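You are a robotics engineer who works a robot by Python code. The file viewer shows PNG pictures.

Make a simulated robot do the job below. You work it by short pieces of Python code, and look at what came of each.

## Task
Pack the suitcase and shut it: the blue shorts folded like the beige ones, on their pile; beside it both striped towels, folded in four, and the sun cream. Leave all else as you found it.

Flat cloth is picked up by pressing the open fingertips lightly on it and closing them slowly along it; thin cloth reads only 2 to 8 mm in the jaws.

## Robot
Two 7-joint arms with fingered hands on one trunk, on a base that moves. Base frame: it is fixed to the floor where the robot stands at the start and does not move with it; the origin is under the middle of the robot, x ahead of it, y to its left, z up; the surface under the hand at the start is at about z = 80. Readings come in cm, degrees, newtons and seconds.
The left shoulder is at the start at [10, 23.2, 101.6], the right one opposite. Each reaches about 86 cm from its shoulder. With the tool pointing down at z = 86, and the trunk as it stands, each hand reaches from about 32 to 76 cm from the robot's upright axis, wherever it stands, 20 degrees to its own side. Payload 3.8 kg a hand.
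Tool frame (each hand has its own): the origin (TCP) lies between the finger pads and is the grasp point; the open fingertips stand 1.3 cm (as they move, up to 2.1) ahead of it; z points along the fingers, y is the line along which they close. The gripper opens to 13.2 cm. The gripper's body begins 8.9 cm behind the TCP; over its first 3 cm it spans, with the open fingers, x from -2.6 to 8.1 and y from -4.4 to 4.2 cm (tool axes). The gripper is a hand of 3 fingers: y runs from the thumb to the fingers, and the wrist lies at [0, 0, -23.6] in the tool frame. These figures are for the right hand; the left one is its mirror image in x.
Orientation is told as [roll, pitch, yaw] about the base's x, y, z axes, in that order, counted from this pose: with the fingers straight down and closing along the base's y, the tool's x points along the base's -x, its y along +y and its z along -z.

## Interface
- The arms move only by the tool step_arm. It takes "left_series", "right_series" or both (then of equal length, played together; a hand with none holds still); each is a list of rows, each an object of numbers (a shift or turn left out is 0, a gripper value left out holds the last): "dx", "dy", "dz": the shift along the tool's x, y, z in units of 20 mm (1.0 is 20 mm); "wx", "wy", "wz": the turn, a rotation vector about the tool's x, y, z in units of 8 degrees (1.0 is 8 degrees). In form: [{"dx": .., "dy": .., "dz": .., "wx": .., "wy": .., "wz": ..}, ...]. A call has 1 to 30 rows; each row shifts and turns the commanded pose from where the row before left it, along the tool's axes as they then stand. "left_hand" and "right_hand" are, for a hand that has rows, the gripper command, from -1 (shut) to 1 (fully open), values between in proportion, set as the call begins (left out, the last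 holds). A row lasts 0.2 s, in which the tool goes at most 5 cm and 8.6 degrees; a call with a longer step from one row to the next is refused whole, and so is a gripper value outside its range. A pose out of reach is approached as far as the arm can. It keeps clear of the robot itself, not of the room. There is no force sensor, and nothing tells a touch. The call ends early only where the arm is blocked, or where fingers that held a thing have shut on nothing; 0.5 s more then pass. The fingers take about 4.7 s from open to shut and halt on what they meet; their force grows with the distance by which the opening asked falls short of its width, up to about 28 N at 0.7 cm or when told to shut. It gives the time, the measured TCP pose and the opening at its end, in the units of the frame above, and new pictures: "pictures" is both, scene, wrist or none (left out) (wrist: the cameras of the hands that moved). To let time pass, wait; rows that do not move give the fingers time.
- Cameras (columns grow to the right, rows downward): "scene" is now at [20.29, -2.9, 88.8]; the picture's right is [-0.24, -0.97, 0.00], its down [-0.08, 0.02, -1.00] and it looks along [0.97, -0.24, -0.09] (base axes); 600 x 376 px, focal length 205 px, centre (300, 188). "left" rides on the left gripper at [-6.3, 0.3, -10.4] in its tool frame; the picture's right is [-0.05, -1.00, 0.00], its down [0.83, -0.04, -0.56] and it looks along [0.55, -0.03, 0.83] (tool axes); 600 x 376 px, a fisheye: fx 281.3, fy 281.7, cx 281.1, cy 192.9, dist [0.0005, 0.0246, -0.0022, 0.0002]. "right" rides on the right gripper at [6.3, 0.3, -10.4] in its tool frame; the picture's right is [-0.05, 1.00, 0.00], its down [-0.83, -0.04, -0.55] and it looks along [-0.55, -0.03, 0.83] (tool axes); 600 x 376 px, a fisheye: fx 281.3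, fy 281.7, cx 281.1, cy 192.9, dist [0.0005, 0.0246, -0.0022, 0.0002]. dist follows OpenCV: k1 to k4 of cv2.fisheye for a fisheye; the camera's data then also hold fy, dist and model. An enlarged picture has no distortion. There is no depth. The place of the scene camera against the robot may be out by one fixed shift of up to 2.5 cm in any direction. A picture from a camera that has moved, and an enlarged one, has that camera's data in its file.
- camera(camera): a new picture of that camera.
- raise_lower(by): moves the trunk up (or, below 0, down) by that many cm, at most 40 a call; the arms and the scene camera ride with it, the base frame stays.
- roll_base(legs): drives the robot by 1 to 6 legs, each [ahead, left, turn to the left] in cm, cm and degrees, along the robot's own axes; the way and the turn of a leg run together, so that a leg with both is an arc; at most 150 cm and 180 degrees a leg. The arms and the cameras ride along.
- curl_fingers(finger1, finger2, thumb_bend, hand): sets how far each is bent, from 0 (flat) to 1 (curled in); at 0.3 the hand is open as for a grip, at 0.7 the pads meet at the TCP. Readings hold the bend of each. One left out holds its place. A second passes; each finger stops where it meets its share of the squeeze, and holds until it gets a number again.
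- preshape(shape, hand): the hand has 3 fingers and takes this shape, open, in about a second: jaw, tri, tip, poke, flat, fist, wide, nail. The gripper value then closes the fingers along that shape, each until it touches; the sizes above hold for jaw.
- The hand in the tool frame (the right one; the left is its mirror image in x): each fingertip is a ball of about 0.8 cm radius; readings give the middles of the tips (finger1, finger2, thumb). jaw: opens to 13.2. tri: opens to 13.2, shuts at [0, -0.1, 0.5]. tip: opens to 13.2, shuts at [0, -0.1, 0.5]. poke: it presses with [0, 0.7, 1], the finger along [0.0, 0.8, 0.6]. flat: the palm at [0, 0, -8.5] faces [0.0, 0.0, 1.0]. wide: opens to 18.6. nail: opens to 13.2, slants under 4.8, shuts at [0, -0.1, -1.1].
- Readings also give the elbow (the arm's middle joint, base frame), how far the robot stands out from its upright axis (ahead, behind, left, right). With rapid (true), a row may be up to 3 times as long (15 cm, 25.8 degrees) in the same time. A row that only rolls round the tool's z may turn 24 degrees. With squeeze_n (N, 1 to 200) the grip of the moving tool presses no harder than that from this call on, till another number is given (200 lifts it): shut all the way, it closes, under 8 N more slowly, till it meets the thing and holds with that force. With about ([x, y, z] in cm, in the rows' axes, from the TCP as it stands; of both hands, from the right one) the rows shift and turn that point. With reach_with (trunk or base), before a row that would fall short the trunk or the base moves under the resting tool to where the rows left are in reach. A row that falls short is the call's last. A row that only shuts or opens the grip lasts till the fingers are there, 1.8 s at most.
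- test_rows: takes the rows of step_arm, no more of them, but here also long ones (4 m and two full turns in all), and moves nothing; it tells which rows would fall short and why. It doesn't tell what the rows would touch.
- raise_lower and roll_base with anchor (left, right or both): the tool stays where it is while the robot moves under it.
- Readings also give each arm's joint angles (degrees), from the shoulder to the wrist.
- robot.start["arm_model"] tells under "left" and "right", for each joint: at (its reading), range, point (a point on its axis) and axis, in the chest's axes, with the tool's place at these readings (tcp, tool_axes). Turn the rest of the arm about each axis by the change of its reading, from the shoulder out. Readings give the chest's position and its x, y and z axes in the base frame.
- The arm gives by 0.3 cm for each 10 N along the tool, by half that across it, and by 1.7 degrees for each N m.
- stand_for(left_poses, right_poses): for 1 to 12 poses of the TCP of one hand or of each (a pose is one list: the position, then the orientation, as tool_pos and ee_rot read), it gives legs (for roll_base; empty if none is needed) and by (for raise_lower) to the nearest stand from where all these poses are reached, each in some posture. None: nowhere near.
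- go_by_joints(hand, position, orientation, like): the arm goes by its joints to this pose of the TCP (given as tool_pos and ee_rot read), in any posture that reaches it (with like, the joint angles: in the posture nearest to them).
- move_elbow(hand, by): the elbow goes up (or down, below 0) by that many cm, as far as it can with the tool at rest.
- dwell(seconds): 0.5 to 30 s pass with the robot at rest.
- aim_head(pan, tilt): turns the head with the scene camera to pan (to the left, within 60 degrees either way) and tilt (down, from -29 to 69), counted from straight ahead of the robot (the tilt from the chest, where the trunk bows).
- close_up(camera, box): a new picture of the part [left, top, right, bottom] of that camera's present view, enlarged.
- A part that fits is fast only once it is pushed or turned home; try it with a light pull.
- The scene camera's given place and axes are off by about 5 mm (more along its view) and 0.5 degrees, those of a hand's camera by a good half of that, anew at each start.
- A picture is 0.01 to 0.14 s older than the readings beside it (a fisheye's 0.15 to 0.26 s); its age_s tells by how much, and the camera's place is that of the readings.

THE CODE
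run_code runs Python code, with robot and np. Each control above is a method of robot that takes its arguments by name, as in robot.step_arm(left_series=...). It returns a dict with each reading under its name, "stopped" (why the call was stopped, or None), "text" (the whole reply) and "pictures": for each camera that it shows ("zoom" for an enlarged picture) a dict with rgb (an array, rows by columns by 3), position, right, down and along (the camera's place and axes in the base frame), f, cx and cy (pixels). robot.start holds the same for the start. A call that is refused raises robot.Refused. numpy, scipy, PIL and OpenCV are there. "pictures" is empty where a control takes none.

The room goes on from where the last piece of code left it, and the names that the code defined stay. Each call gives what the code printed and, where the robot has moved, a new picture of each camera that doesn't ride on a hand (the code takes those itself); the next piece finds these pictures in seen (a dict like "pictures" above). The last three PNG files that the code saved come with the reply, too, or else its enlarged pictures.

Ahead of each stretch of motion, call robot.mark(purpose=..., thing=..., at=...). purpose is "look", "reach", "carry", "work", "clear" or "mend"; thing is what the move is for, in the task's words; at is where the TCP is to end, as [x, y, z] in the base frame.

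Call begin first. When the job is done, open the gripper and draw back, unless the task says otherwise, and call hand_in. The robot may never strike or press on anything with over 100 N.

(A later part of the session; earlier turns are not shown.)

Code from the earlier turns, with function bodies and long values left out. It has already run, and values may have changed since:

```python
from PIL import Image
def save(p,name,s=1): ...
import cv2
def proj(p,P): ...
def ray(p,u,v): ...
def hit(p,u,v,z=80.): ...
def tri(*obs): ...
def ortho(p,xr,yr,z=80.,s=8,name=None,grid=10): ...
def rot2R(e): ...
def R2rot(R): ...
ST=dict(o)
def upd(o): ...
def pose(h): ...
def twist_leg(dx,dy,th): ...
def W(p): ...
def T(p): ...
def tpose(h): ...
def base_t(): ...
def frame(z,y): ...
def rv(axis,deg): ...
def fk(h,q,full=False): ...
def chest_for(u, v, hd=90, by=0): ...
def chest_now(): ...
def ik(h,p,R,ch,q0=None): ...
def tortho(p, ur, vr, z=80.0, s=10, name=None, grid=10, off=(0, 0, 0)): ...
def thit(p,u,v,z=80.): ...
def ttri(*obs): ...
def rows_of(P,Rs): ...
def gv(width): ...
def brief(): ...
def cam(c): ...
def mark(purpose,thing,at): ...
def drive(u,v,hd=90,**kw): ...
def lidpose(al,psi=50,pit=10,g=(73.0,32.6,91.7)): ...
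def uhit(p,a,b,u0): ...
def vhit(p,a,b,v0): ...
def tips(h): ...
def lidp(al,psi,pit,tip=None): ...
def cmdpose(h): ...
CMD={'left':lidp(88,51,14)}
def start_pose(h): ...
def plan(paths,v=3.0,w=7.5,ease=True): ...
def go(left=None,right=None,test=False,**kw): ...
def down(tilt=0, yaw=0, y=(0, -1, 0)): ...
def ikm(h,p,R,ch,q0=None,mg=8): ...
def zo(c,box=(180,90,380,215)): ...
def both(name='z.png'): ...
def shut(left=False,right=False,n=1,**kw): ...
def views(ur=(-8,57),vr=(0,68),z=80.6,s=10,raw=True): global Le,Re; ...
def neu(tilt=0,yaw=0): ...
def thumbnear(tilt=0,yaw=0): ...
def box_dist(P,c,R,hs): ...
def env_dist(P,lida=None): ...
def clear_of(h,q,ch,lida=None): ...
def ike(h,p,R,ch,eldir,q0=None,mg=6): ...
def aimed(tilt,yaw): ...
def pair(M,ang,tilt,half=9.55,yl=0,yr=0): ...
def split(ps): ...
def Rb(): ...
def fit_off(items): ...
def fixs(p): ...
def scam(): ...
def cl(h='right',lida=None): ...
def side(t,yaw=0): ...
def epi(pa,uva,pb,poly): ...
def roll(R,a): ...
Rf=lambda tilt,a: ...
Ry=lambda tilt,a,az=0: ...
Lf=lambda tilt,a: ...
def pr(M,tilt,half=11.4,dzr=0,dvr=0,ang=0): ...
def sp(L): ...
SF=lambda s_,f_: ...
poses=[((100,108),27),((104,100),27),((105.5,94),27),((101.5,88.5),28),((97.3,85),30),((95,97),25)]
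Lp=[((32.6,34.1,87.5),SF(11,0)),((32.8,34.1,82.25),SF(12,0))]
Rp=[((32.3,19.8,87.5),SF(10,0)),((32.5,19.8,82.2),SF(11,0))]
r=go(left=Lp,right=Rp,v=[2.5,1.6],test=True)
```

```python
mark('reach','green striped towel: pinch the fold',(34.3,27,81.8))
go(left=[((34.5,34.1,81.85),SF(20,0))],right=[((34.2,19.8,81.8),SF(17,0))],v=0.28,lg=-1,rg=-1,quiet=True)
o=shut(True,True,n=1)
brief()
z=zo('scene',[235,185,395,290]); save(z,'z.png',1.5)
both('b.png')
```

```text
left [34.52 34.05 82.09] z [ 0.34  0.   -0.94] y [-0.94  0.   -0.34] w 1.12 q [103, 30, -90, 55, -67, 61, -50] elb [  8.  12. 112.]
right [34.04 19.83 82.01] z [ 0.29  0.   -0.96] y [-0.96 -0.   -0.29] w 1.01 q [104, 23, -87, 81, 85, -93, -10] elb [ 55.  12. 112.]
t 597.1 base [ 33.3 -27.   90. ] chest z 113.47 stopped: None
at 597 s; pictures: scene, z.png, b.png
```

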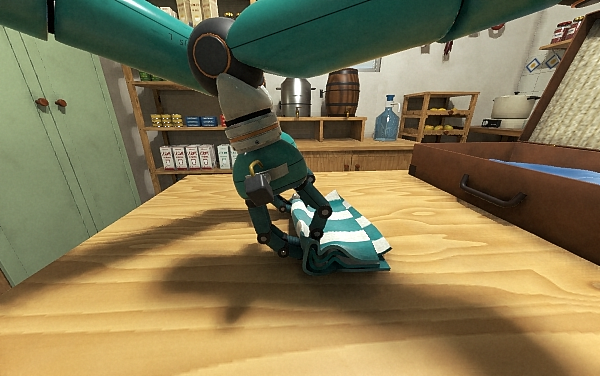

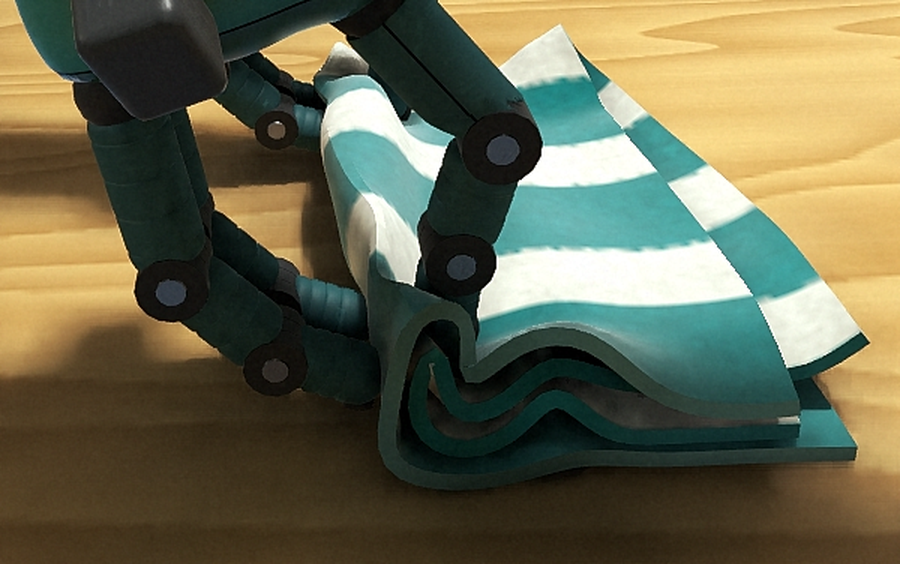

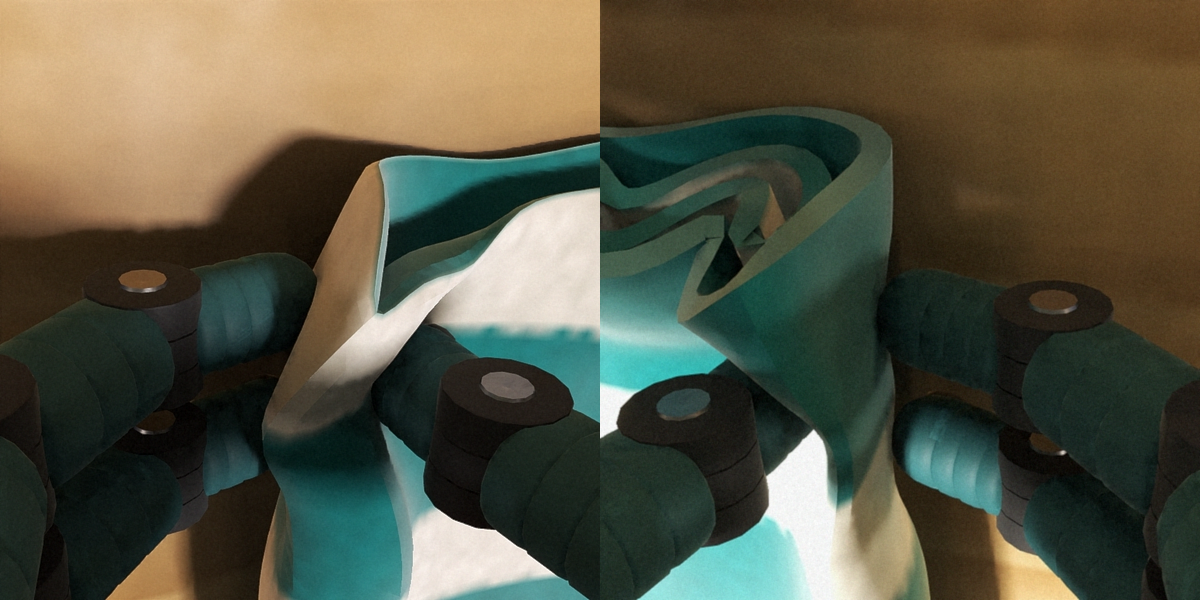

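```python
def duo(c,yaw,tl,tr,half=7.15,fl=0,fr=0):
    Rz=rv([0,0,1],yaw); c=np.array(c,float); d=Rz@np.array([0,half,0])
    return (c+d,Rz@SF(tl,fl)),(c-d,Rz@SF(tr,fr))
wp=[duo((36,27,87.5),0,20,17),duo((40,27,93.5),0,20,16),duo((41,27.3,99),6,20,15),duo((40.2,28.2,108),30,20,13)]
Lp=[a for a,b in wp]; Rp=[b for a,b in wp]
ch=chest_now()
for h,P in(('left',Lp),('right',Rp)):
    q=np.array(ST[h+'_joint angles'],float)
    for p,R in P:
        q,e=ikm(h,p,R,ch,q0=q,mg=3); print(h,p.round(1),round(e,2),q.round().astype(int).tolist(),clear_of(h,q,ch)[1])
r=go(left=Lp,right=Rp,v=[1.5,2,2,2.2],w=6,test=True)
```

```text
left [36.  34.2 87.5] 0.0 [100, 29, -71, 56, -82, 73, -45] [  8.  12. 111.]
left [40.  34.2 93.5] 0.0 [105, 23, -65, 49, -84, 80, -43] [ 12.  12. 114.]
left [40.3 34.4 99. ] 0.0 [110, 25, -64, 50, -83, 83, -35] [ 12.  12. 117.]
left [ 36.6  34.4 108. ] 0.0 [115, 33, -60, 61, -87, 88, -6] [  8.  11. 121.]
right [36.  19.8 87.5] 0.0 [98, 27, -69, 87, 78, -109, -11] [ 58.  12. 109.]
right [40.  19.8 93.5] 0.0 [101, 36, -66, 94, 84, -112, -11] [ 62.  12. 113.]
right [41.7 20.2 99. ] 0.0 [107, 41, -66, 96, 91, -112, -18] [ 64.  11. 118.]
right [ 43.8  22.  108. ] 0.0 [117, 48, -65, 95, 96, -112, -48] [ 66.   9. 124.]
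16 rows; every row is in reach
left fingertips at the last pose, as now bent (base frame): [[75.2, -14.4, 107.4], [76.3, -16.6, 107.4], [77.8, -14.6, 108.3]]
right fingertips at the last pose, as now bent (base frame): [[82.7, -29.4, 107.6], [81.5, -27.2, 107.6], [84.2, -27.3, 108.1]]
at 597 s; pictures: scene
```

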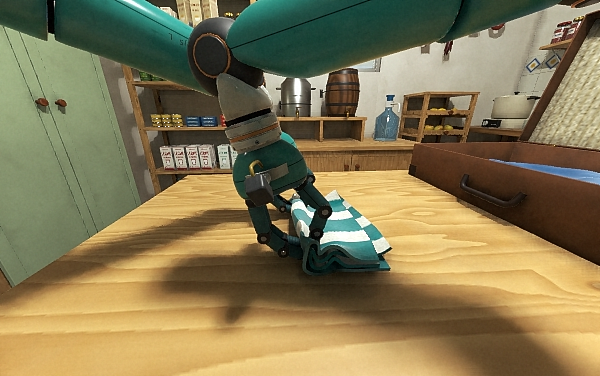

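```python
wp=[duo((36,27,87.5),0,20,17),duo((40,27,93.5),0,20,15),duo((41,27.3,99),6,20,13),duo((40.2,28.2,107.5),30,19,11)]
Lp=[a for a,b in wp]; Rp=[b for a,b in wp]
mark('carry','green striped towel: into the suitcase',(97.3,17,85))
go(left=Lp,right=Rp,v=[1.5,2,2,2.2],w=6)
S=scam(); save(S,'s.png',2)
both('b.png')
```

```text
left [ 36.71  34.24 107.52] z [ 0.28  0.16 -0.95] y [-0.82 -0.47 -0.32] w 1.04 q [129, 36, -92, 60, -61, 73, -10] elb [  9.   9. 128.]
right [ 43.69  22.05 107.58] z [ 0.16  0.1  -0.98] y [-0.85 -0.49 -0.19] w 1.01 q [125, 52, -78, 95, 104, -102, -50] elb [ 67.   8. 127.]
t 601.2 base [ 33.3 -27.   90. ] chest z 113.56 stopped: None
at 602 s; pictures: scene, s.png, b.png
```

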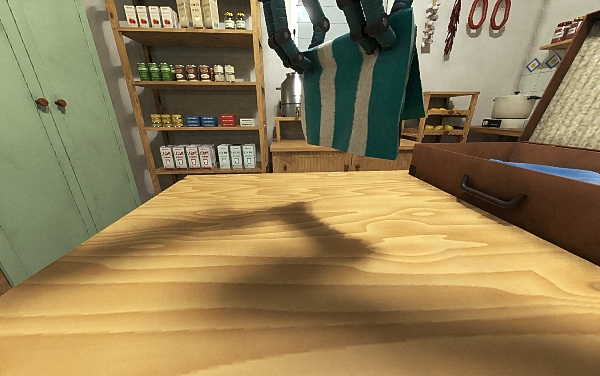

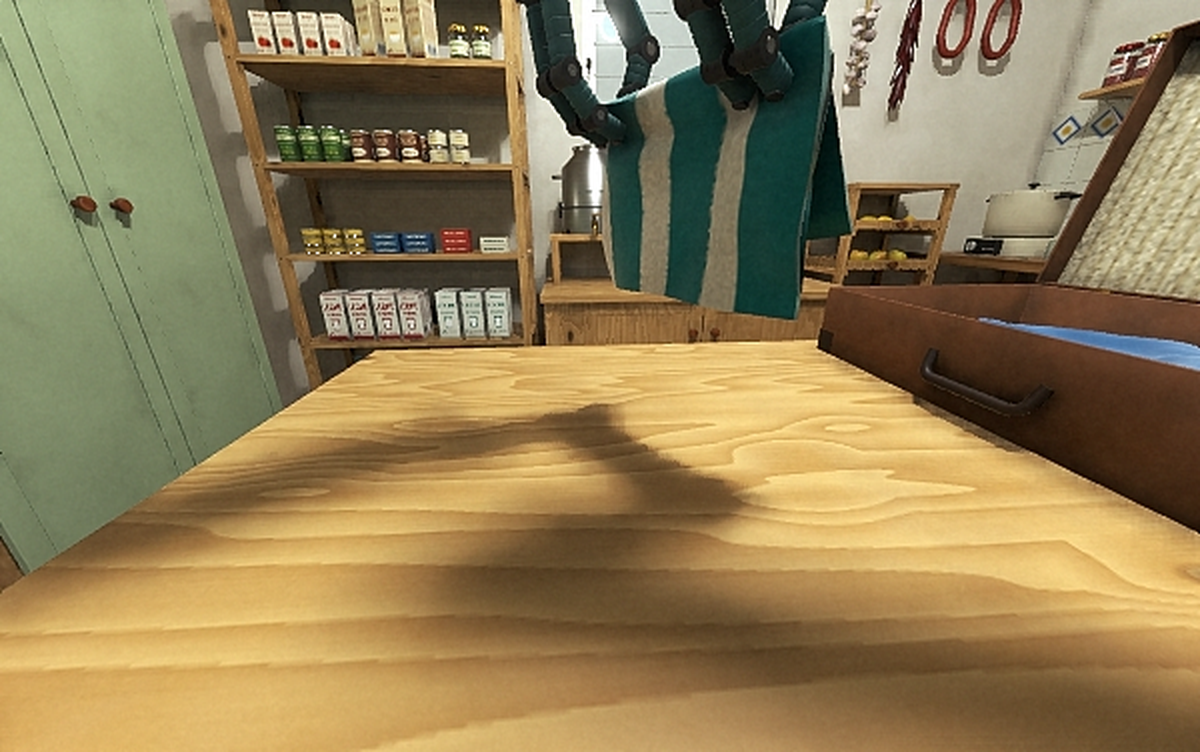

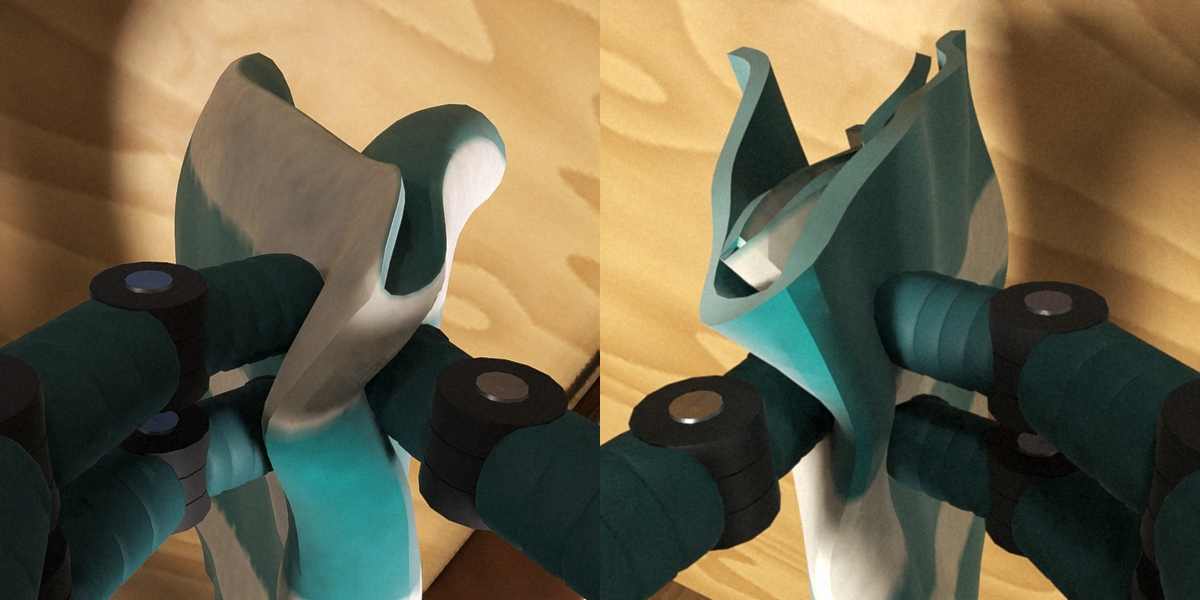

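```python
o=drive(66,-27,60); CMD.clear()
brief(); print(cl('left'),cl('right'))
S=scam(); save(S,'s.png',2)
views((70,120),(0,40),z=81.5,s=12,raw=False)
```

```text
drive: [ 66.2 -27.1  59.8] None head pan, tilt: [-4.1, 19.9]
left [ 99.74  24.46 107.62] z [ 0.32  0.   -0.95] y [-0.95 -0.   -0.32] w 1.03 q [129, 36, -92, 60, -61, 73, -10] elb [ 63.  17. 128.]
right [ 99.65  10.32 107.66] z [ 0.19  0.   -0.98] y [-0.98 -0.   -0.19] w 0.99 q [125, 52, -78, 95, 104, -102, -50] elb [113. -14. 127.]
t 605.9 base [ 66.2 -27.1  59.8] chest z 113.57 stopped: None
({'lid': 15.4, 'wall': 25.9, 'table': 30.5}, array([ 63.,  17., 128.])) ({'lid': 10.6, 'wall': 23.6, 'table': 33.6}, array([113., -14., 127.]))
at 607 s; pictures: scene, s.png, o.png
```

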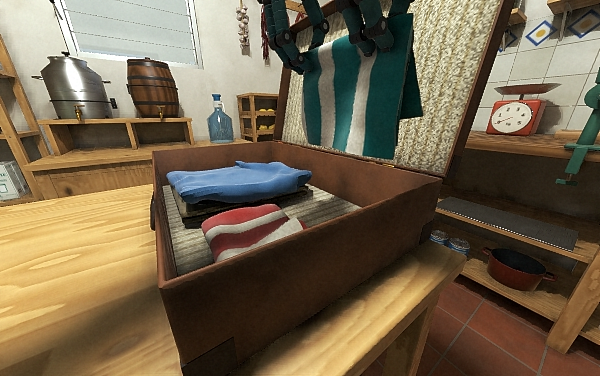

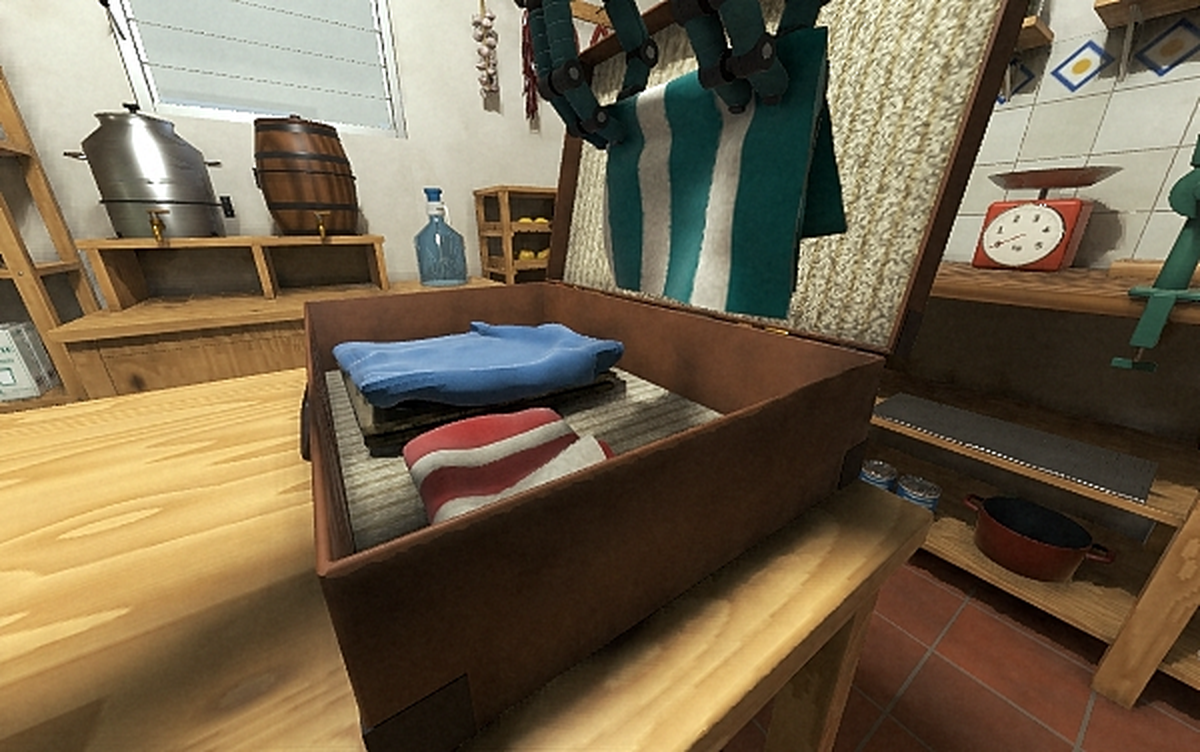

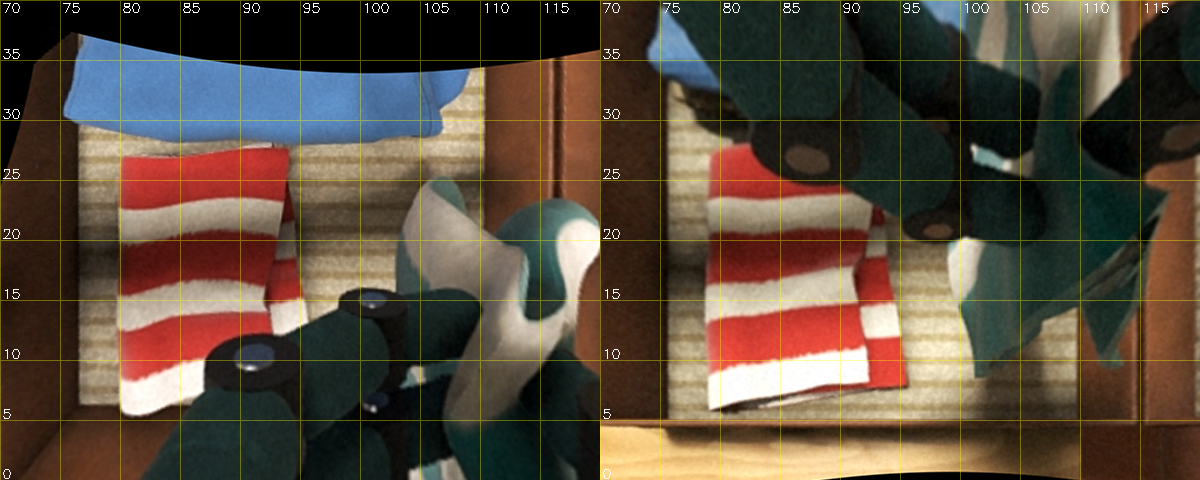

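```python
Zr=zo('right',(200,70,360,230)); Zl=zo('left',(220,70,380,230)); Zs=zo('scene',(285,5,445,175))
Image.fromarray(np.hstack([Zl['rgb'],Zr['rgb']])).save('b.png'); save(Zs,'z.png',1.5)
```

```text
at 609 s; pictures: b.png, z.png
```

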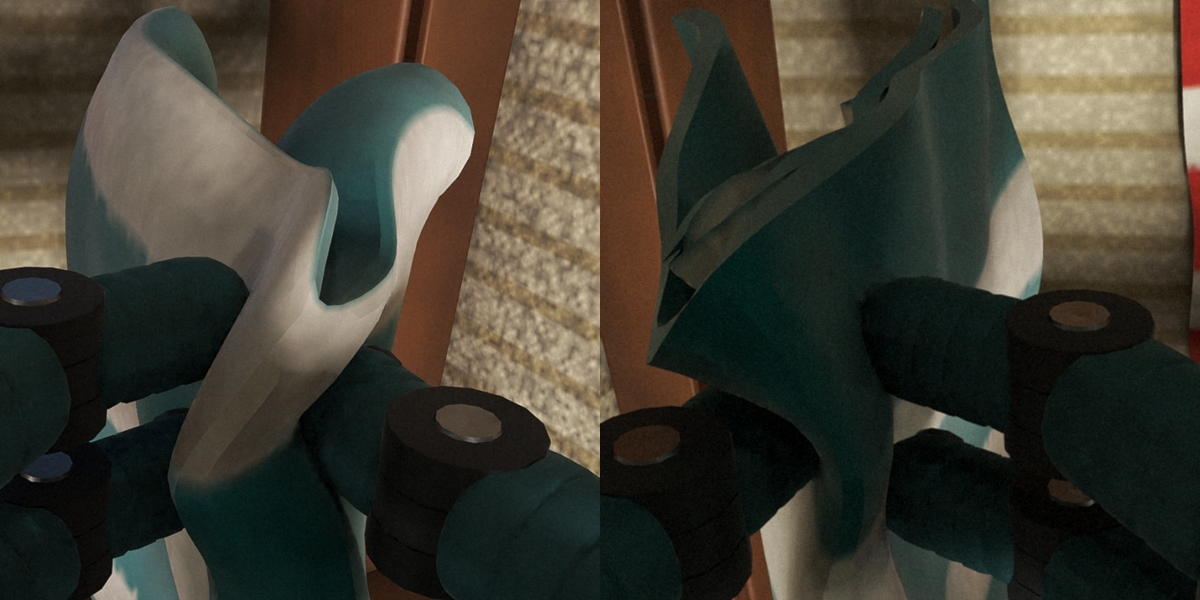

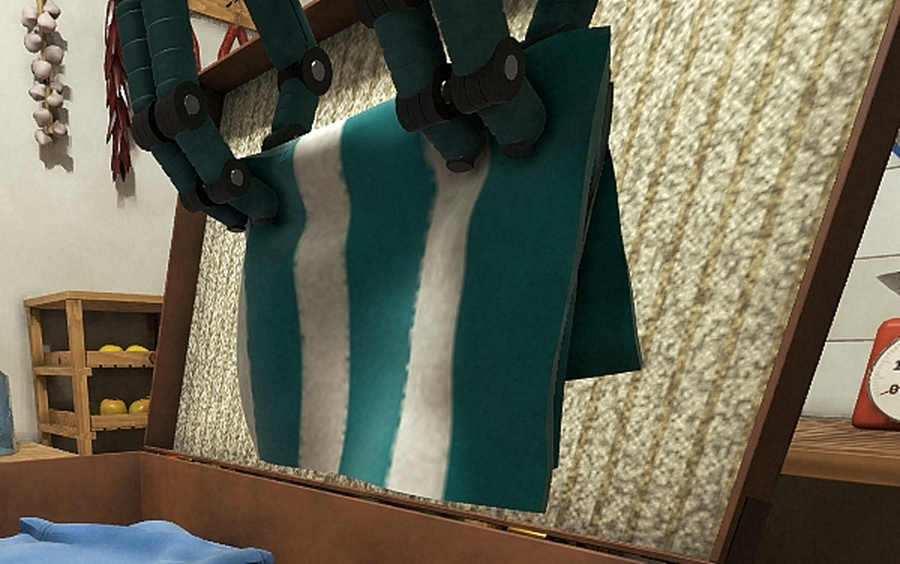

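```python
Zf=fixs(Zs)
print('near bottom corner',ttri((Zf,547/1.5,511/1.5),(Zr,965-600,0)))
print('near flare corner',ttri((Zf,640/1.5,369/1.5),(Zr,688-600,10)))
print('near fold top',ttri((Zf,609/1.5,28/1.5),(Zr,650-600,363)))
print('far bottom corner',ttri((Zf,258/1.5,460/1.5),(Zl,165,12)))
for zz in (96,98,100): print('far flare',zz,thit(Zl,470,110,zz), thit(Zl,420,65,zz))
print('hinge wall rim from left',thit(Zl,405,30,90.5),' floor edge',thit(Zl,265,50,80.7),' right: floor edge',thit(Zr,772-600,50,80.7),'rim',thit(Zr,665-600,50,90.5))
print('red edge',thit(Zr,1180-600,100,82))
```

```text
near bottom corner (array([100.77,   7.31,  94.25]), [0.06, 0.06])
near flare corner (array([105.14,   6.81,  99.37]), [0.12, 0.12])
near fold top (array([101.74,   8.35, 109.85]), [0.03, 0.03])
far bottom corner (array([102.39,  27.34,  93.96]), [0.51, 0.51])
far flare 96 [110.17  25.16  96.  ] [108.56  26.23  96.  ]
far flare 98 [108.86  25.67  98.  ] [107.4   26.64  98.  ]
far flare 100 [107.54  26.18 100.  ] [106.23  27.05 100.  ]
hinge wall rim from left [111.09  26.07  90.5 ]  floor edge [110.64  23.71  80.7 ]  right: floor edge [110.04  10.88  80.7 ] rim [109.86   9.02  90.5 ]
red edge [95.03 12.4  82.  ]
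at 609 s; pictures: none, as the robot has not moved
```

```python
def two(u,z,tl,tr,vl=24.45,vr=10.25): return ((u-0.3,vl,z),SF(tl,0)),((u+0.2,vr,z),SF(tr,0))
wp=[two(101,102,19,11),two(102.2,97.8,19,12),two(105.3,95.3,20,13),two(106.1,94.1,21,14),two(104.6,92,22,15),two(102.6,89.5,22,16)]
Lp=[a for a,b in wp]; Rp=[b for a,b in wp]
vs=[2,1.8,1.4,1.0,1.2,1.2]
r=go(left=Lp,right=Rp,v=vs,test=True)
if 'every row is in reach' in r['text']:
    mark('carry','green striped towel: into the suitcase',(98,17.3,83))
    go(left=Lp,right=Rp,v=vs); print(cl('left'),cl('right'))
    views((85,115),(0,35),z=82,s=16,raw=True)
```

```text
16 rows; every row is in reach
left fingertips at the last pose, as now bent (base frame): [[140.6, -29.4, 88.9], [140.4, -31.8, 88.9], [142.4, -30.8, 89.9]]
right fingertips at the last pose, as now bent (base frame): [[140.1, -46.0, 89.1], [140.3, -43.6, 89.1], [142.2, -45.0, 89.7]]
left [102.44  24.38  89.47] z [ 0.37  0.   -0.93] y [-0.93 -0.   -0.37] w 1.03 q [114, 30, -96, 63, -70, 54, -7] elb [ 65.  19. 118.]
right [102.9   10.36  89.46] z [ 0.27  0.   -0.96] y [-0.96 -0.   -0.27] w 1.01 q [110, 49, -88, 102, 85, -87, -44] elb [115. -13. 119.]
t 612.5 base [ 66.2 -27.1  59.8] chest z 113.59 stopped: None
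({'lid': 8.8, 'wall': 9.8, 'table': 14.9}, array([ 65.,  19., 118.])) ({'lid': 6.5, 'wall': 6.1, 'table': 15.3}, array([115., -13., 119.]))
at 613 s; pictures: scene, l.png, r.png, o.png
```

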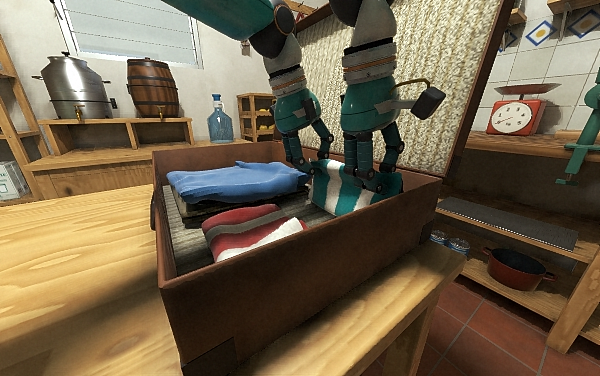

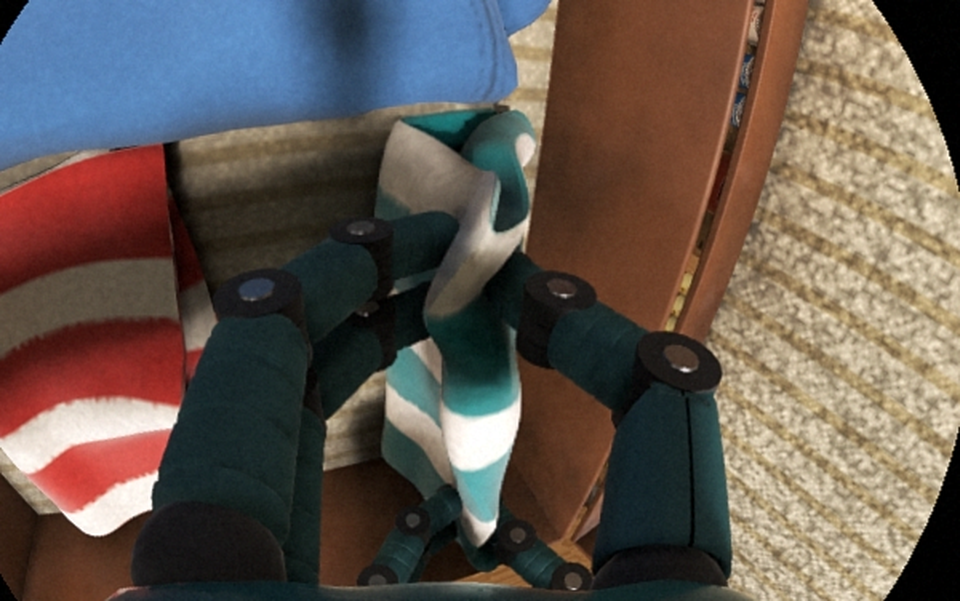

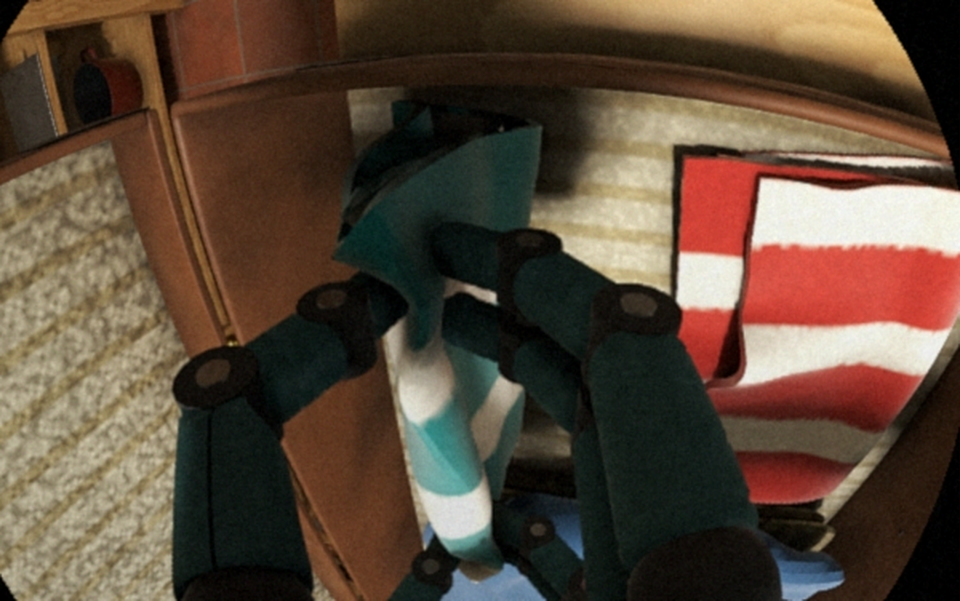

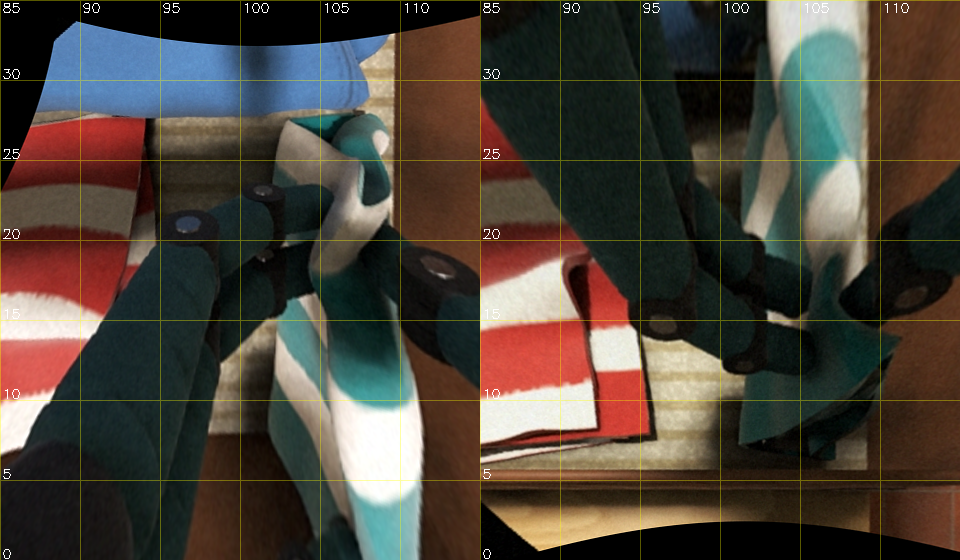

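```python
wp=[two(100.4,87.9,23,17),two(98.5,85.6,24,18),two(97.8,83.4,24,19)]
Lp=[a for a,b in wp]; Rp=[b for a,b in wp]
vs=[1.2,1.2,1.0]
r=go(left=Lp,right=Rp,v=vs,test=True)
if 'every row is in reach' in r['text']:
    go(left=Lp,right=Rp,v=vs); print(cl('left'),cl('right'))
    views((85,115),(0,35),z=82,s=16,raw=True)
```

```text
9 rows; every row is in reach
left fingertips at the last pose, as now bent (base frame): [[135.8, -29.0, 82.8], [135.7, -31.4, 82.8], [137.6, -30.4, 83.8]]
right fingertips at the last pose, as now bent (base frame): [[135.4, -45.6, 83.1], [135.5, -43.2, 83.1], [137.4, -44.6, 83.7]]
left [97.6  24.35 83.49] z [ 0.4   0.   -0.91] y [-0.91 -0.   -0.4 ] w 1.03 q [110, 38, -102, 77, -77, 42, -1] elb [ 61.  21. 117.]
right [98.1  10.34 83.48] z [ 0.33  0.   -0.95] y [-0.95 -0.   -0.33] w 1.03 q [106, 39, -92, 100, 78, -87, -34] elb [111.  -9. 115.]
t 614.9 base [ 66.2 -27.1  59.8] chest z 113.58 stopped: None
({'lid': 12.6, 'wall': 12.1, 'table': 8.7}, array([ 61.,  21., 117.])) ({'lid': 6.9, 'wall': 1.0, 'table': 9.1}, array([111.,  -9., 115.]))
at 615 s; pictures: scene, l.png, r.png, o.png
```

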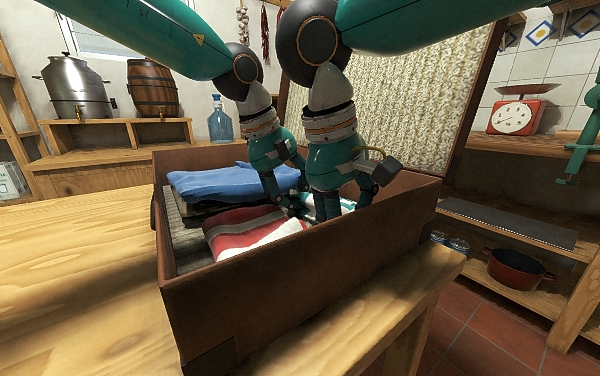

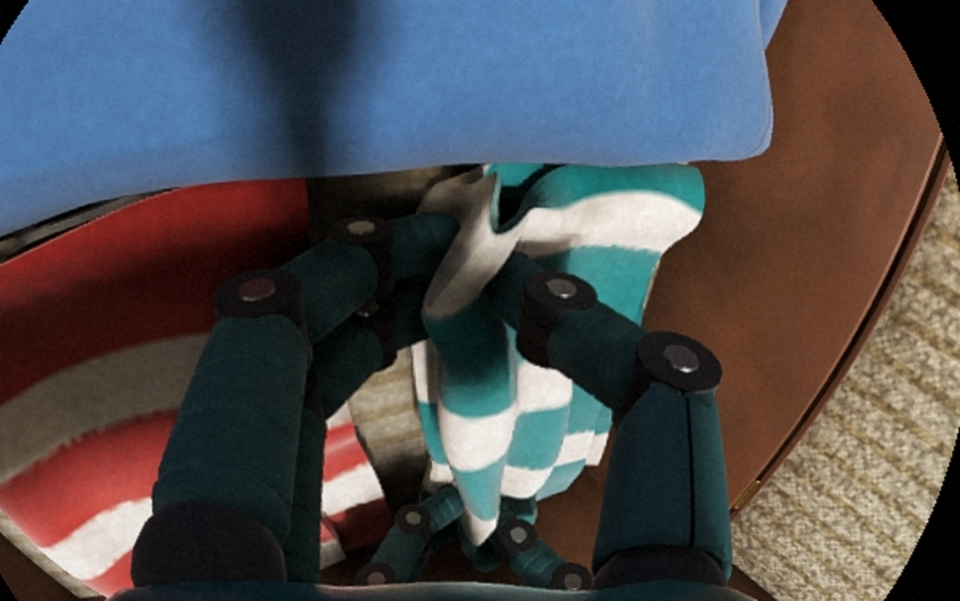

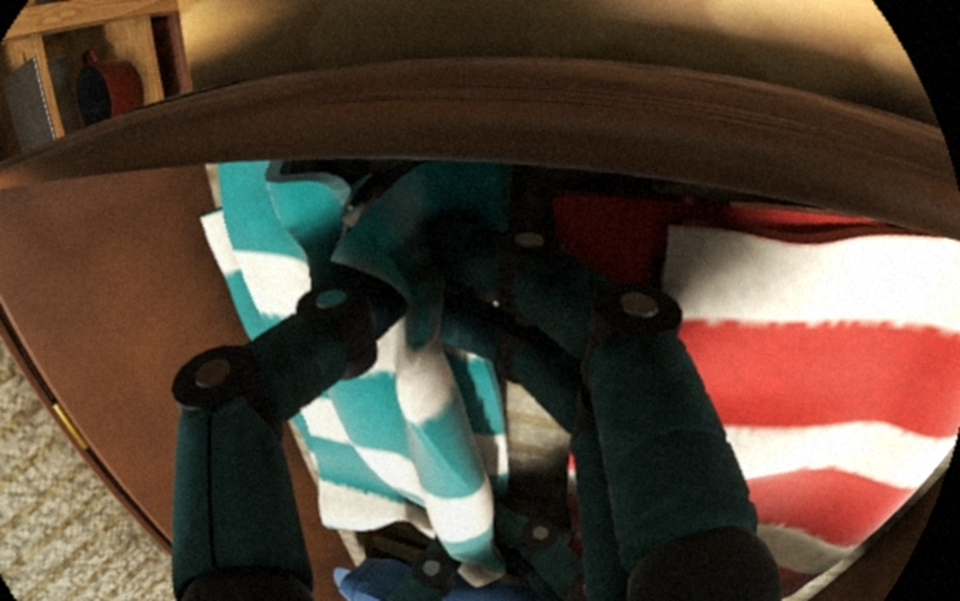

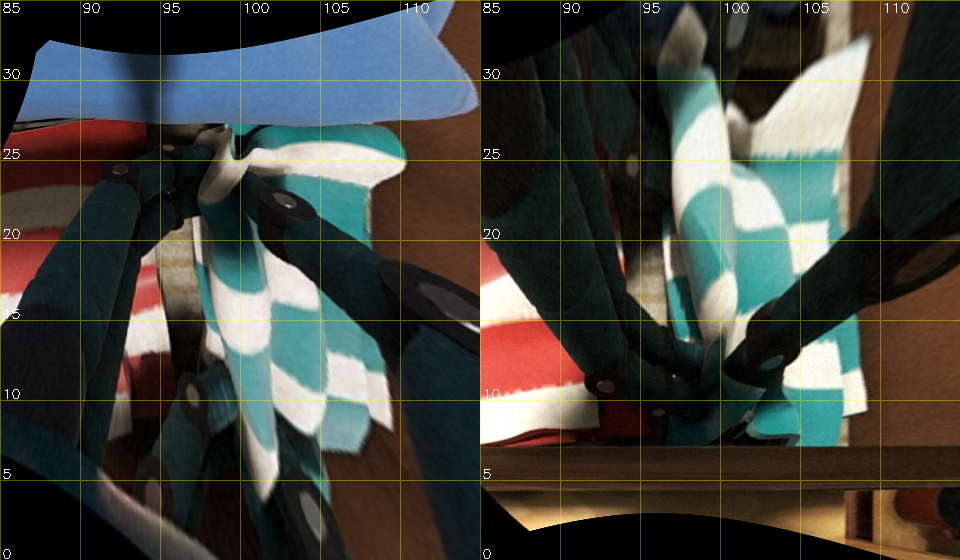

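```python
wp=[two(97.0,83.5,24,19),two(95.8,85.2,23,18),two(95,90,20,15),two(95,99,16,10)]
Lp=[a for a,b in wp]; Rp=[b for a,b in wp]
vs=[0.45,0.55,1.8,2.5]
r=go(left=Lp,right=Rp,v=vs,test=True)
if 'every row is in reach' in r['text']:
    mark('clear','green striped towel',(95,17.3,99))
    go(left=Lp,right=Rp,v=vs,lg=gv(4.2),rg=gv(4.2)); print(cl('left'),cl('right'))
    views((75,115),(0,35),z=82.5,s=14,raw=True)
```

```text
13 rows; every row is in reach
left fingertips at the last pose, as now bent (base frame): [[133.0, -28.8, 98.5], [132.8, -31.2, 98.5], [134.9, -30.2, 99.1]]
right fingertips at the last pose, as now bent (base frame): [[132.6, -45.4, 98.7], [132.7, -43.0, 98.7], [134.6, -44.4, 99.0]]
left [94.72 24.38 99.01] z [ 0.27  0.   -0.96] y [-0.96 -0.   -0.27] w 4.34 q [125, 44, -97, 78, -65, 64, -4] elb [ 59.  20. 126.]
right [95.32 10.22 99.05] z [ 0.17  0.   -0.99] y [-0.99  0.   -0.17] w 4.12 q [117, 46, -79, 102, 98, -95, -40] elb [112. -11. 123.]
t 618.4 base [ 66.2 -27.1  59.8] chest z 113.64 stopped: None
({'lid': 17.7, 'wall': 20.2, 'table': 24.8}, array([ 59.,  20., 126.])) ({'lid': 9.2, 'wall': 15.3, 'table': 25.1}, array([112., -11., 123.]))
at 618 s; pictures: scene, l.png, r.png, o.png
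```

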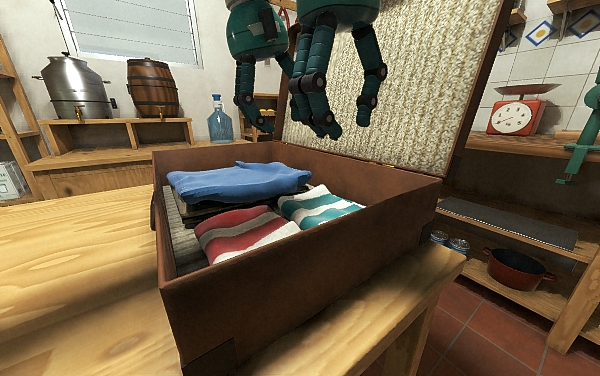

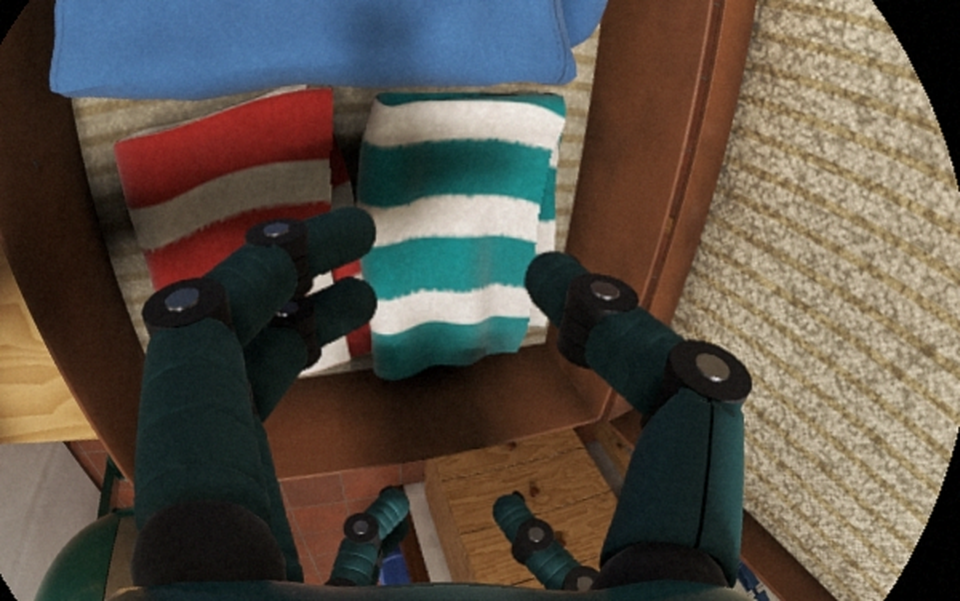

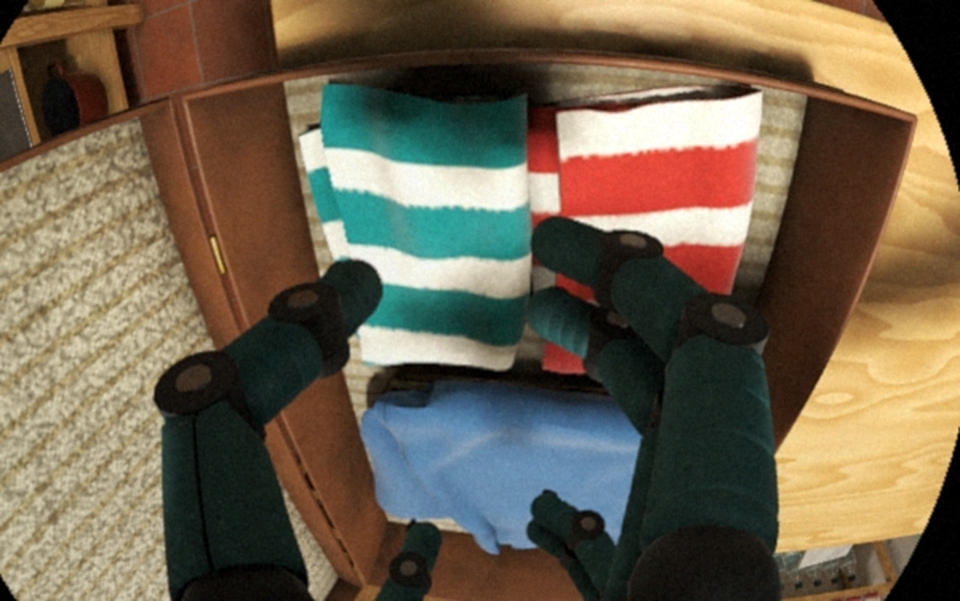

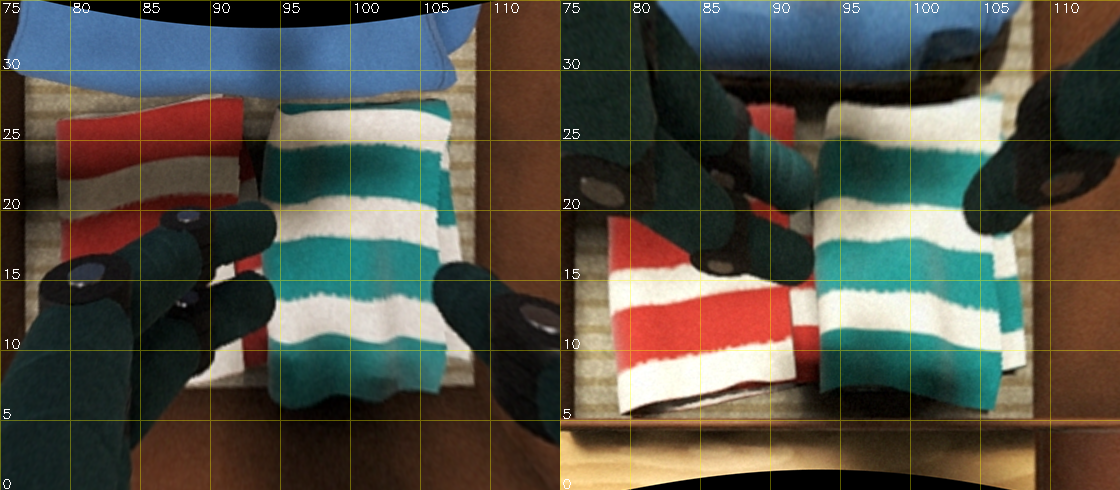

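```python
def crop_at(p,X,half=40,sc=5):
    c=proj(p,W(np.array(X,float))); h,w=p['rgb'].shape[:2]
    if not(0<=c[0]<w and 0<=c[1]<h): return None
    im=cv2.getRectSubPix(p['rgb'],(2*half,2*half),(float(c[0]),float(c[1])))
    return cv2.resize(im,None,fx=sc,fy=sc,interpolation=cv2.INTER_CUBIC)
ims=[];nm=[]
for k in ['S0','S1','S2','R0','R1','L1','pl','S6','S7','Zs2']:
    im=crop_at(globals()[k],(6.3,4.6,86.5),half=50,sc=3)
    if im is not None: ims.append(im); nm.append(k)
print(nm)
while len(ims)%4: ims.append(np.zeros_like(ims[0]))
Image.fromarray(np.vstack([np.hstack(ims[i:i+4]) for i in range(0,len(ims),4)])).save('o.png')
ch=chest_now()
for yaw in (50,65,80,90):
  for Tt in (80,):
    R=neu(Tt,yaw); q=None
    for back in (16,0):
        p=np.array([6.3,4.6,86.5])-R[:,2]*back
        q,e=ikm('left',p,R,ch,q0=q); print(yaw,Tt,back,round(e,2),q.round().astype(int).tolist(),clear_of('left',q,ch))
```

```text
['S0', 'S1', 'S2', 'R0', 'R1', 'L1', 'pl', 'S6']
50 80 16 17.43 [53, 87, -139, 136, -156, 107, 119] ({'lid': 61.0, 'wall': 31.6, 'table': 0.2}, array([ 26.,  13., 110.]))
50 80 0 10.9 [48, 82, -139, 116, -156, 107, 120] ({'lid': 61.1, 'wall': 31.7, 'table': -3.5}, array([ 26.,  13., 107.]))
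65 80 16 12.91 [61, 86, -139, 136, -146, 107, 121] ({'lid': 60.9, 'wall': 31.5, 'table': -0.2}, array([ 27.,  15., 111.]))
65 80 0 4.97 [54, 91, -139, 126, -156, 107, 117] ({'lid': 61.0, 'wall': 31.6, 'table': 0.3}, array([ 25.,  12., 112.]))
80 80 16 7.26 [77, 73, -139, 136, -112, 107, 131] ({'lid': 59.9, 'wall': 24.1, 'table': 0.6}, array([ 35.,  20., 109.]))
80 80 0 0.0 [41, 106, -117, 131, -156, 102, 106] ({'lid': 61.3, 'wall': 31.8, 'table': 3.6}, array([ 22.,   9., 119.]))
90 80 16 4.12 [85, 83, -139, 136, -110, 107, 121] ({'lid': 60.1, 'wall': 24.4, 'table': 3.0}, array([ 32.,  18., 114.]))
90 80 0 0.0 [45, 107, -113, 128, -143, 99, 101] ({'lid': 61.2, 'wall': 31.7, 'table': 3.6}, array([ 22.,   9., 119.]))
at 618 s; pictures: o.png
```

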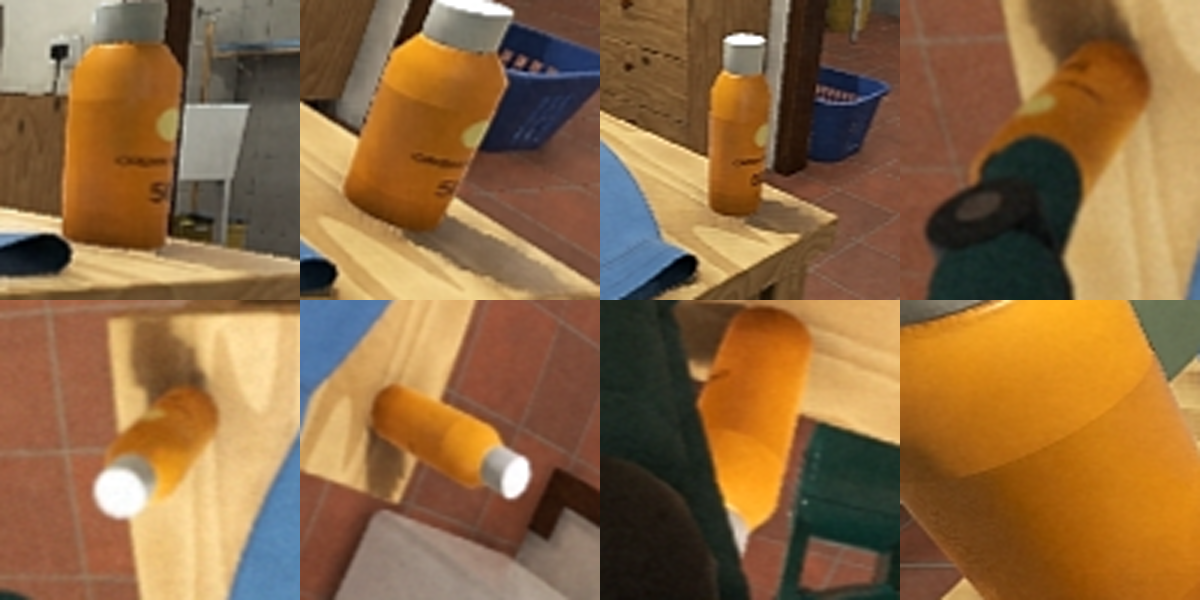

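```python
def px(k,x,y,ix,iy):
    c=proj(globals()[k],W(np.array((6.3,4.6,86.5)))); return (globals()[k],c[0]-50+(x-300*ix)/3,c[1]-50+(y-300*iy)/3)
print('cap top',ttri(px('R1',121,492,0,1),px('L1',514,476,1,1)))
print('cap top w/ S2',ttri(px('R1',121,492,0,1),px('L1',514,476,1,1),px('S2',744,39,2,0)))
for k,x,y,ix,iy in(('R1',190,412,0,1),('L1',394,408,1,1),('pl',778,338,2,1)):
    a=px(k,x,y,ix,iy); print(k,thit(*a,80.3))
def remap(pr,bfrom,bto=None):
    bto=base_t() if bto is None else bto
    p,R=pr; Rz=rv([0,0,1],bto[2]-bfrom[2])
    return (np.array([bto[0],bto[1],0])+Rz@(np.array(p,float)-np.array([bfrom[0],bfrom[1],0])),Rz@R)
for B in((80,-28,90),(84,-28,90)):
  ch=chest_for(*B,5)
  for yaw in(55,62,70):
    R=neu(78,yaw); q=None; print(B,yaw)
    for back,up in ((14,8),(8,0),(0,0),(0,12)):
        p=np.array([6.3,4.6,86.3+up])-R[:,2]*back
        q,e=ikm('left',p,R,ch,q0=q); c,el=clear_of('left',q,ch); print('   ',back,up,round(e,2),q.round().astype(int).tolist(),c['table'],el)
  q=None
  for s in (5,15):
    q,e=ikm('left',(92,17,85.4),SF(s,-12),ch,q0=q); print('  place',s,round(e,2),q.round().astype(int).tolist(),clear_of('left',q,ch))
```

```text
cap top (array([ 6.67,  4.79, 92.46]), [0.21, 0.21])
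cap top w/ S2 (array([ 6.46,  5.75, 94.01]), [0.65, 0.69, 0.6])
R1 [ 5.92  5.32 80.3 ]
L1 [ 7.17  5.08 80.3 ]
pl [ 5.98  5.48 80.3 ]
(80, -28, 90) 55
    14 8 8.65 [-37, 139, -9, 136, -156, 95, 80] 12.8 [ 33. -10. 129.]
    8 0 8.67 [-57, 139, 4, 122, -156, 87, 81] 6.7 [ 32.  -8. 124.]
    0 0 8.83 [-58, 139, 3, 105, -156, 69, 76] 6.5 [ 32.  -8. 124.]
    0 12 7.74 [-15, 139, -28, 117, -156, 62, 65] 17.7 [ 33. -14. 133.]
(80, -28, 90) 62
    14 8 5.05 [-37, 139, -9, 136, -156, 95, 81] 12.9 [ 33. -10. 129.]
    8 0 5.07 [-58, 139, 5, 121, -156, 87, 83] 6.6 [ 32.  -8. 124.]
    0 0 5.8 [-58, 139, 1, 106, -156, 70, 79] 6.5 [ 32.  -8. 124.]
    0 12 4.7 [-21, 139, -25, 116, -156, 66, 70] 16.6 [ 33. -13. 132.]
(80, -28, 90) 70
    14 8 2.19 [-35, 139, -8, 136, -152, 95, 80] 13.5 [ 33. -10. 129.]
    8 0 1.35 [-58, 139, 4, 121, -156, 87, 85] 6.6 [ 32.  -8. 124.]
    0 0 3.05 [-58, 139, 0, 107, -156, 71, 82] 6.5 [ 32.  -8. 124.]
    0 12 1.1 [-25, 139, -24, 116, -156, 69, 74] 15.9 [ 33. -12. 131.]
  place 5 0.0 [99, 12, -73, 61, -84, 87, -22] ({'lid': 15.1, 'wall': 10.4, 'table': 11.3}, array([ 63.,   8., 110.]))
  place 15 0.0 [95, 19, -71, 70, -83, 79, -21] ({'lid': 16.9, 'wall': 9.7, 'table': 11.0}, array([ 59.,   9., 109.]))
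(84, -28, 90) 55
    14 8 9.2 [-23, 139, -22, 136, -156, 86, 76] 14.8 [ 37. -13. 132.]
    8 0 9.53 [-57, 139, 1, 115, -156, 80, 80] 6.5 [ 36.  -8. 124.]
    0 0 9.46 [-58, 139, -1, 99, -156, 61, 76] 7.1 [ 36.  -8. 124.]
    0 12 8.37 [-19, 139, -29, 108, -156, 54, 66] 17.9 [ 37. -13. 132.]
(84, -28, 90) 62
    14 8 5.27 [-24, 139, -21, 136, -156, 88, 78] 14.7 [ 37. -12. 131.]
    8 0 5.89 [-58, 139, 1, 115, -156, 80, 83] 6.4 [ 36.  -8. 124.]
    0 0 6.51 [-58, 139, -2, 100, -156, 62, 79] 7.1 [ 36.  -8. 124.]
    0 12 5.32 [-25, 139, -26, 108, -156, 59, 71] 16.7 [ 37. -12. 131.]
(84, -28, 90) 70
    14 8 0.78 [-24, 139, -22, 136, -156, 88, 80] 14.9 [ 37. -12. 131.]
    8 0 1.89 [-58, 139, 1, 114, -156, 80, 85] 6.4 [ 36.  -8. 124.]
    0 0 3.81 [-58, 139, -3, 101, -156, 63, 82] 7.1 [ 36.  -8. 124.]
    0 12 1.7 [-29, 139, -25, 108, -156, 62, 75] 16.0 [ 37. -12. 130.]
  place 5 0.0 [97, 20, -73, 70, -84, 87, -20] ({'lid': 15.1, 'wall': 10.4, 'table': 11.3}, array([ 63.,   9., 110.]))
  place 15 0.0 [93, 26, -71, 77, -83, 79, -20] ({'lid': 16.9, 'wall': 9.7, 'table': 11.0}, array([ 59.,   9., 109.]))
at 618 s; pictures: none, as the robot has not moved
```

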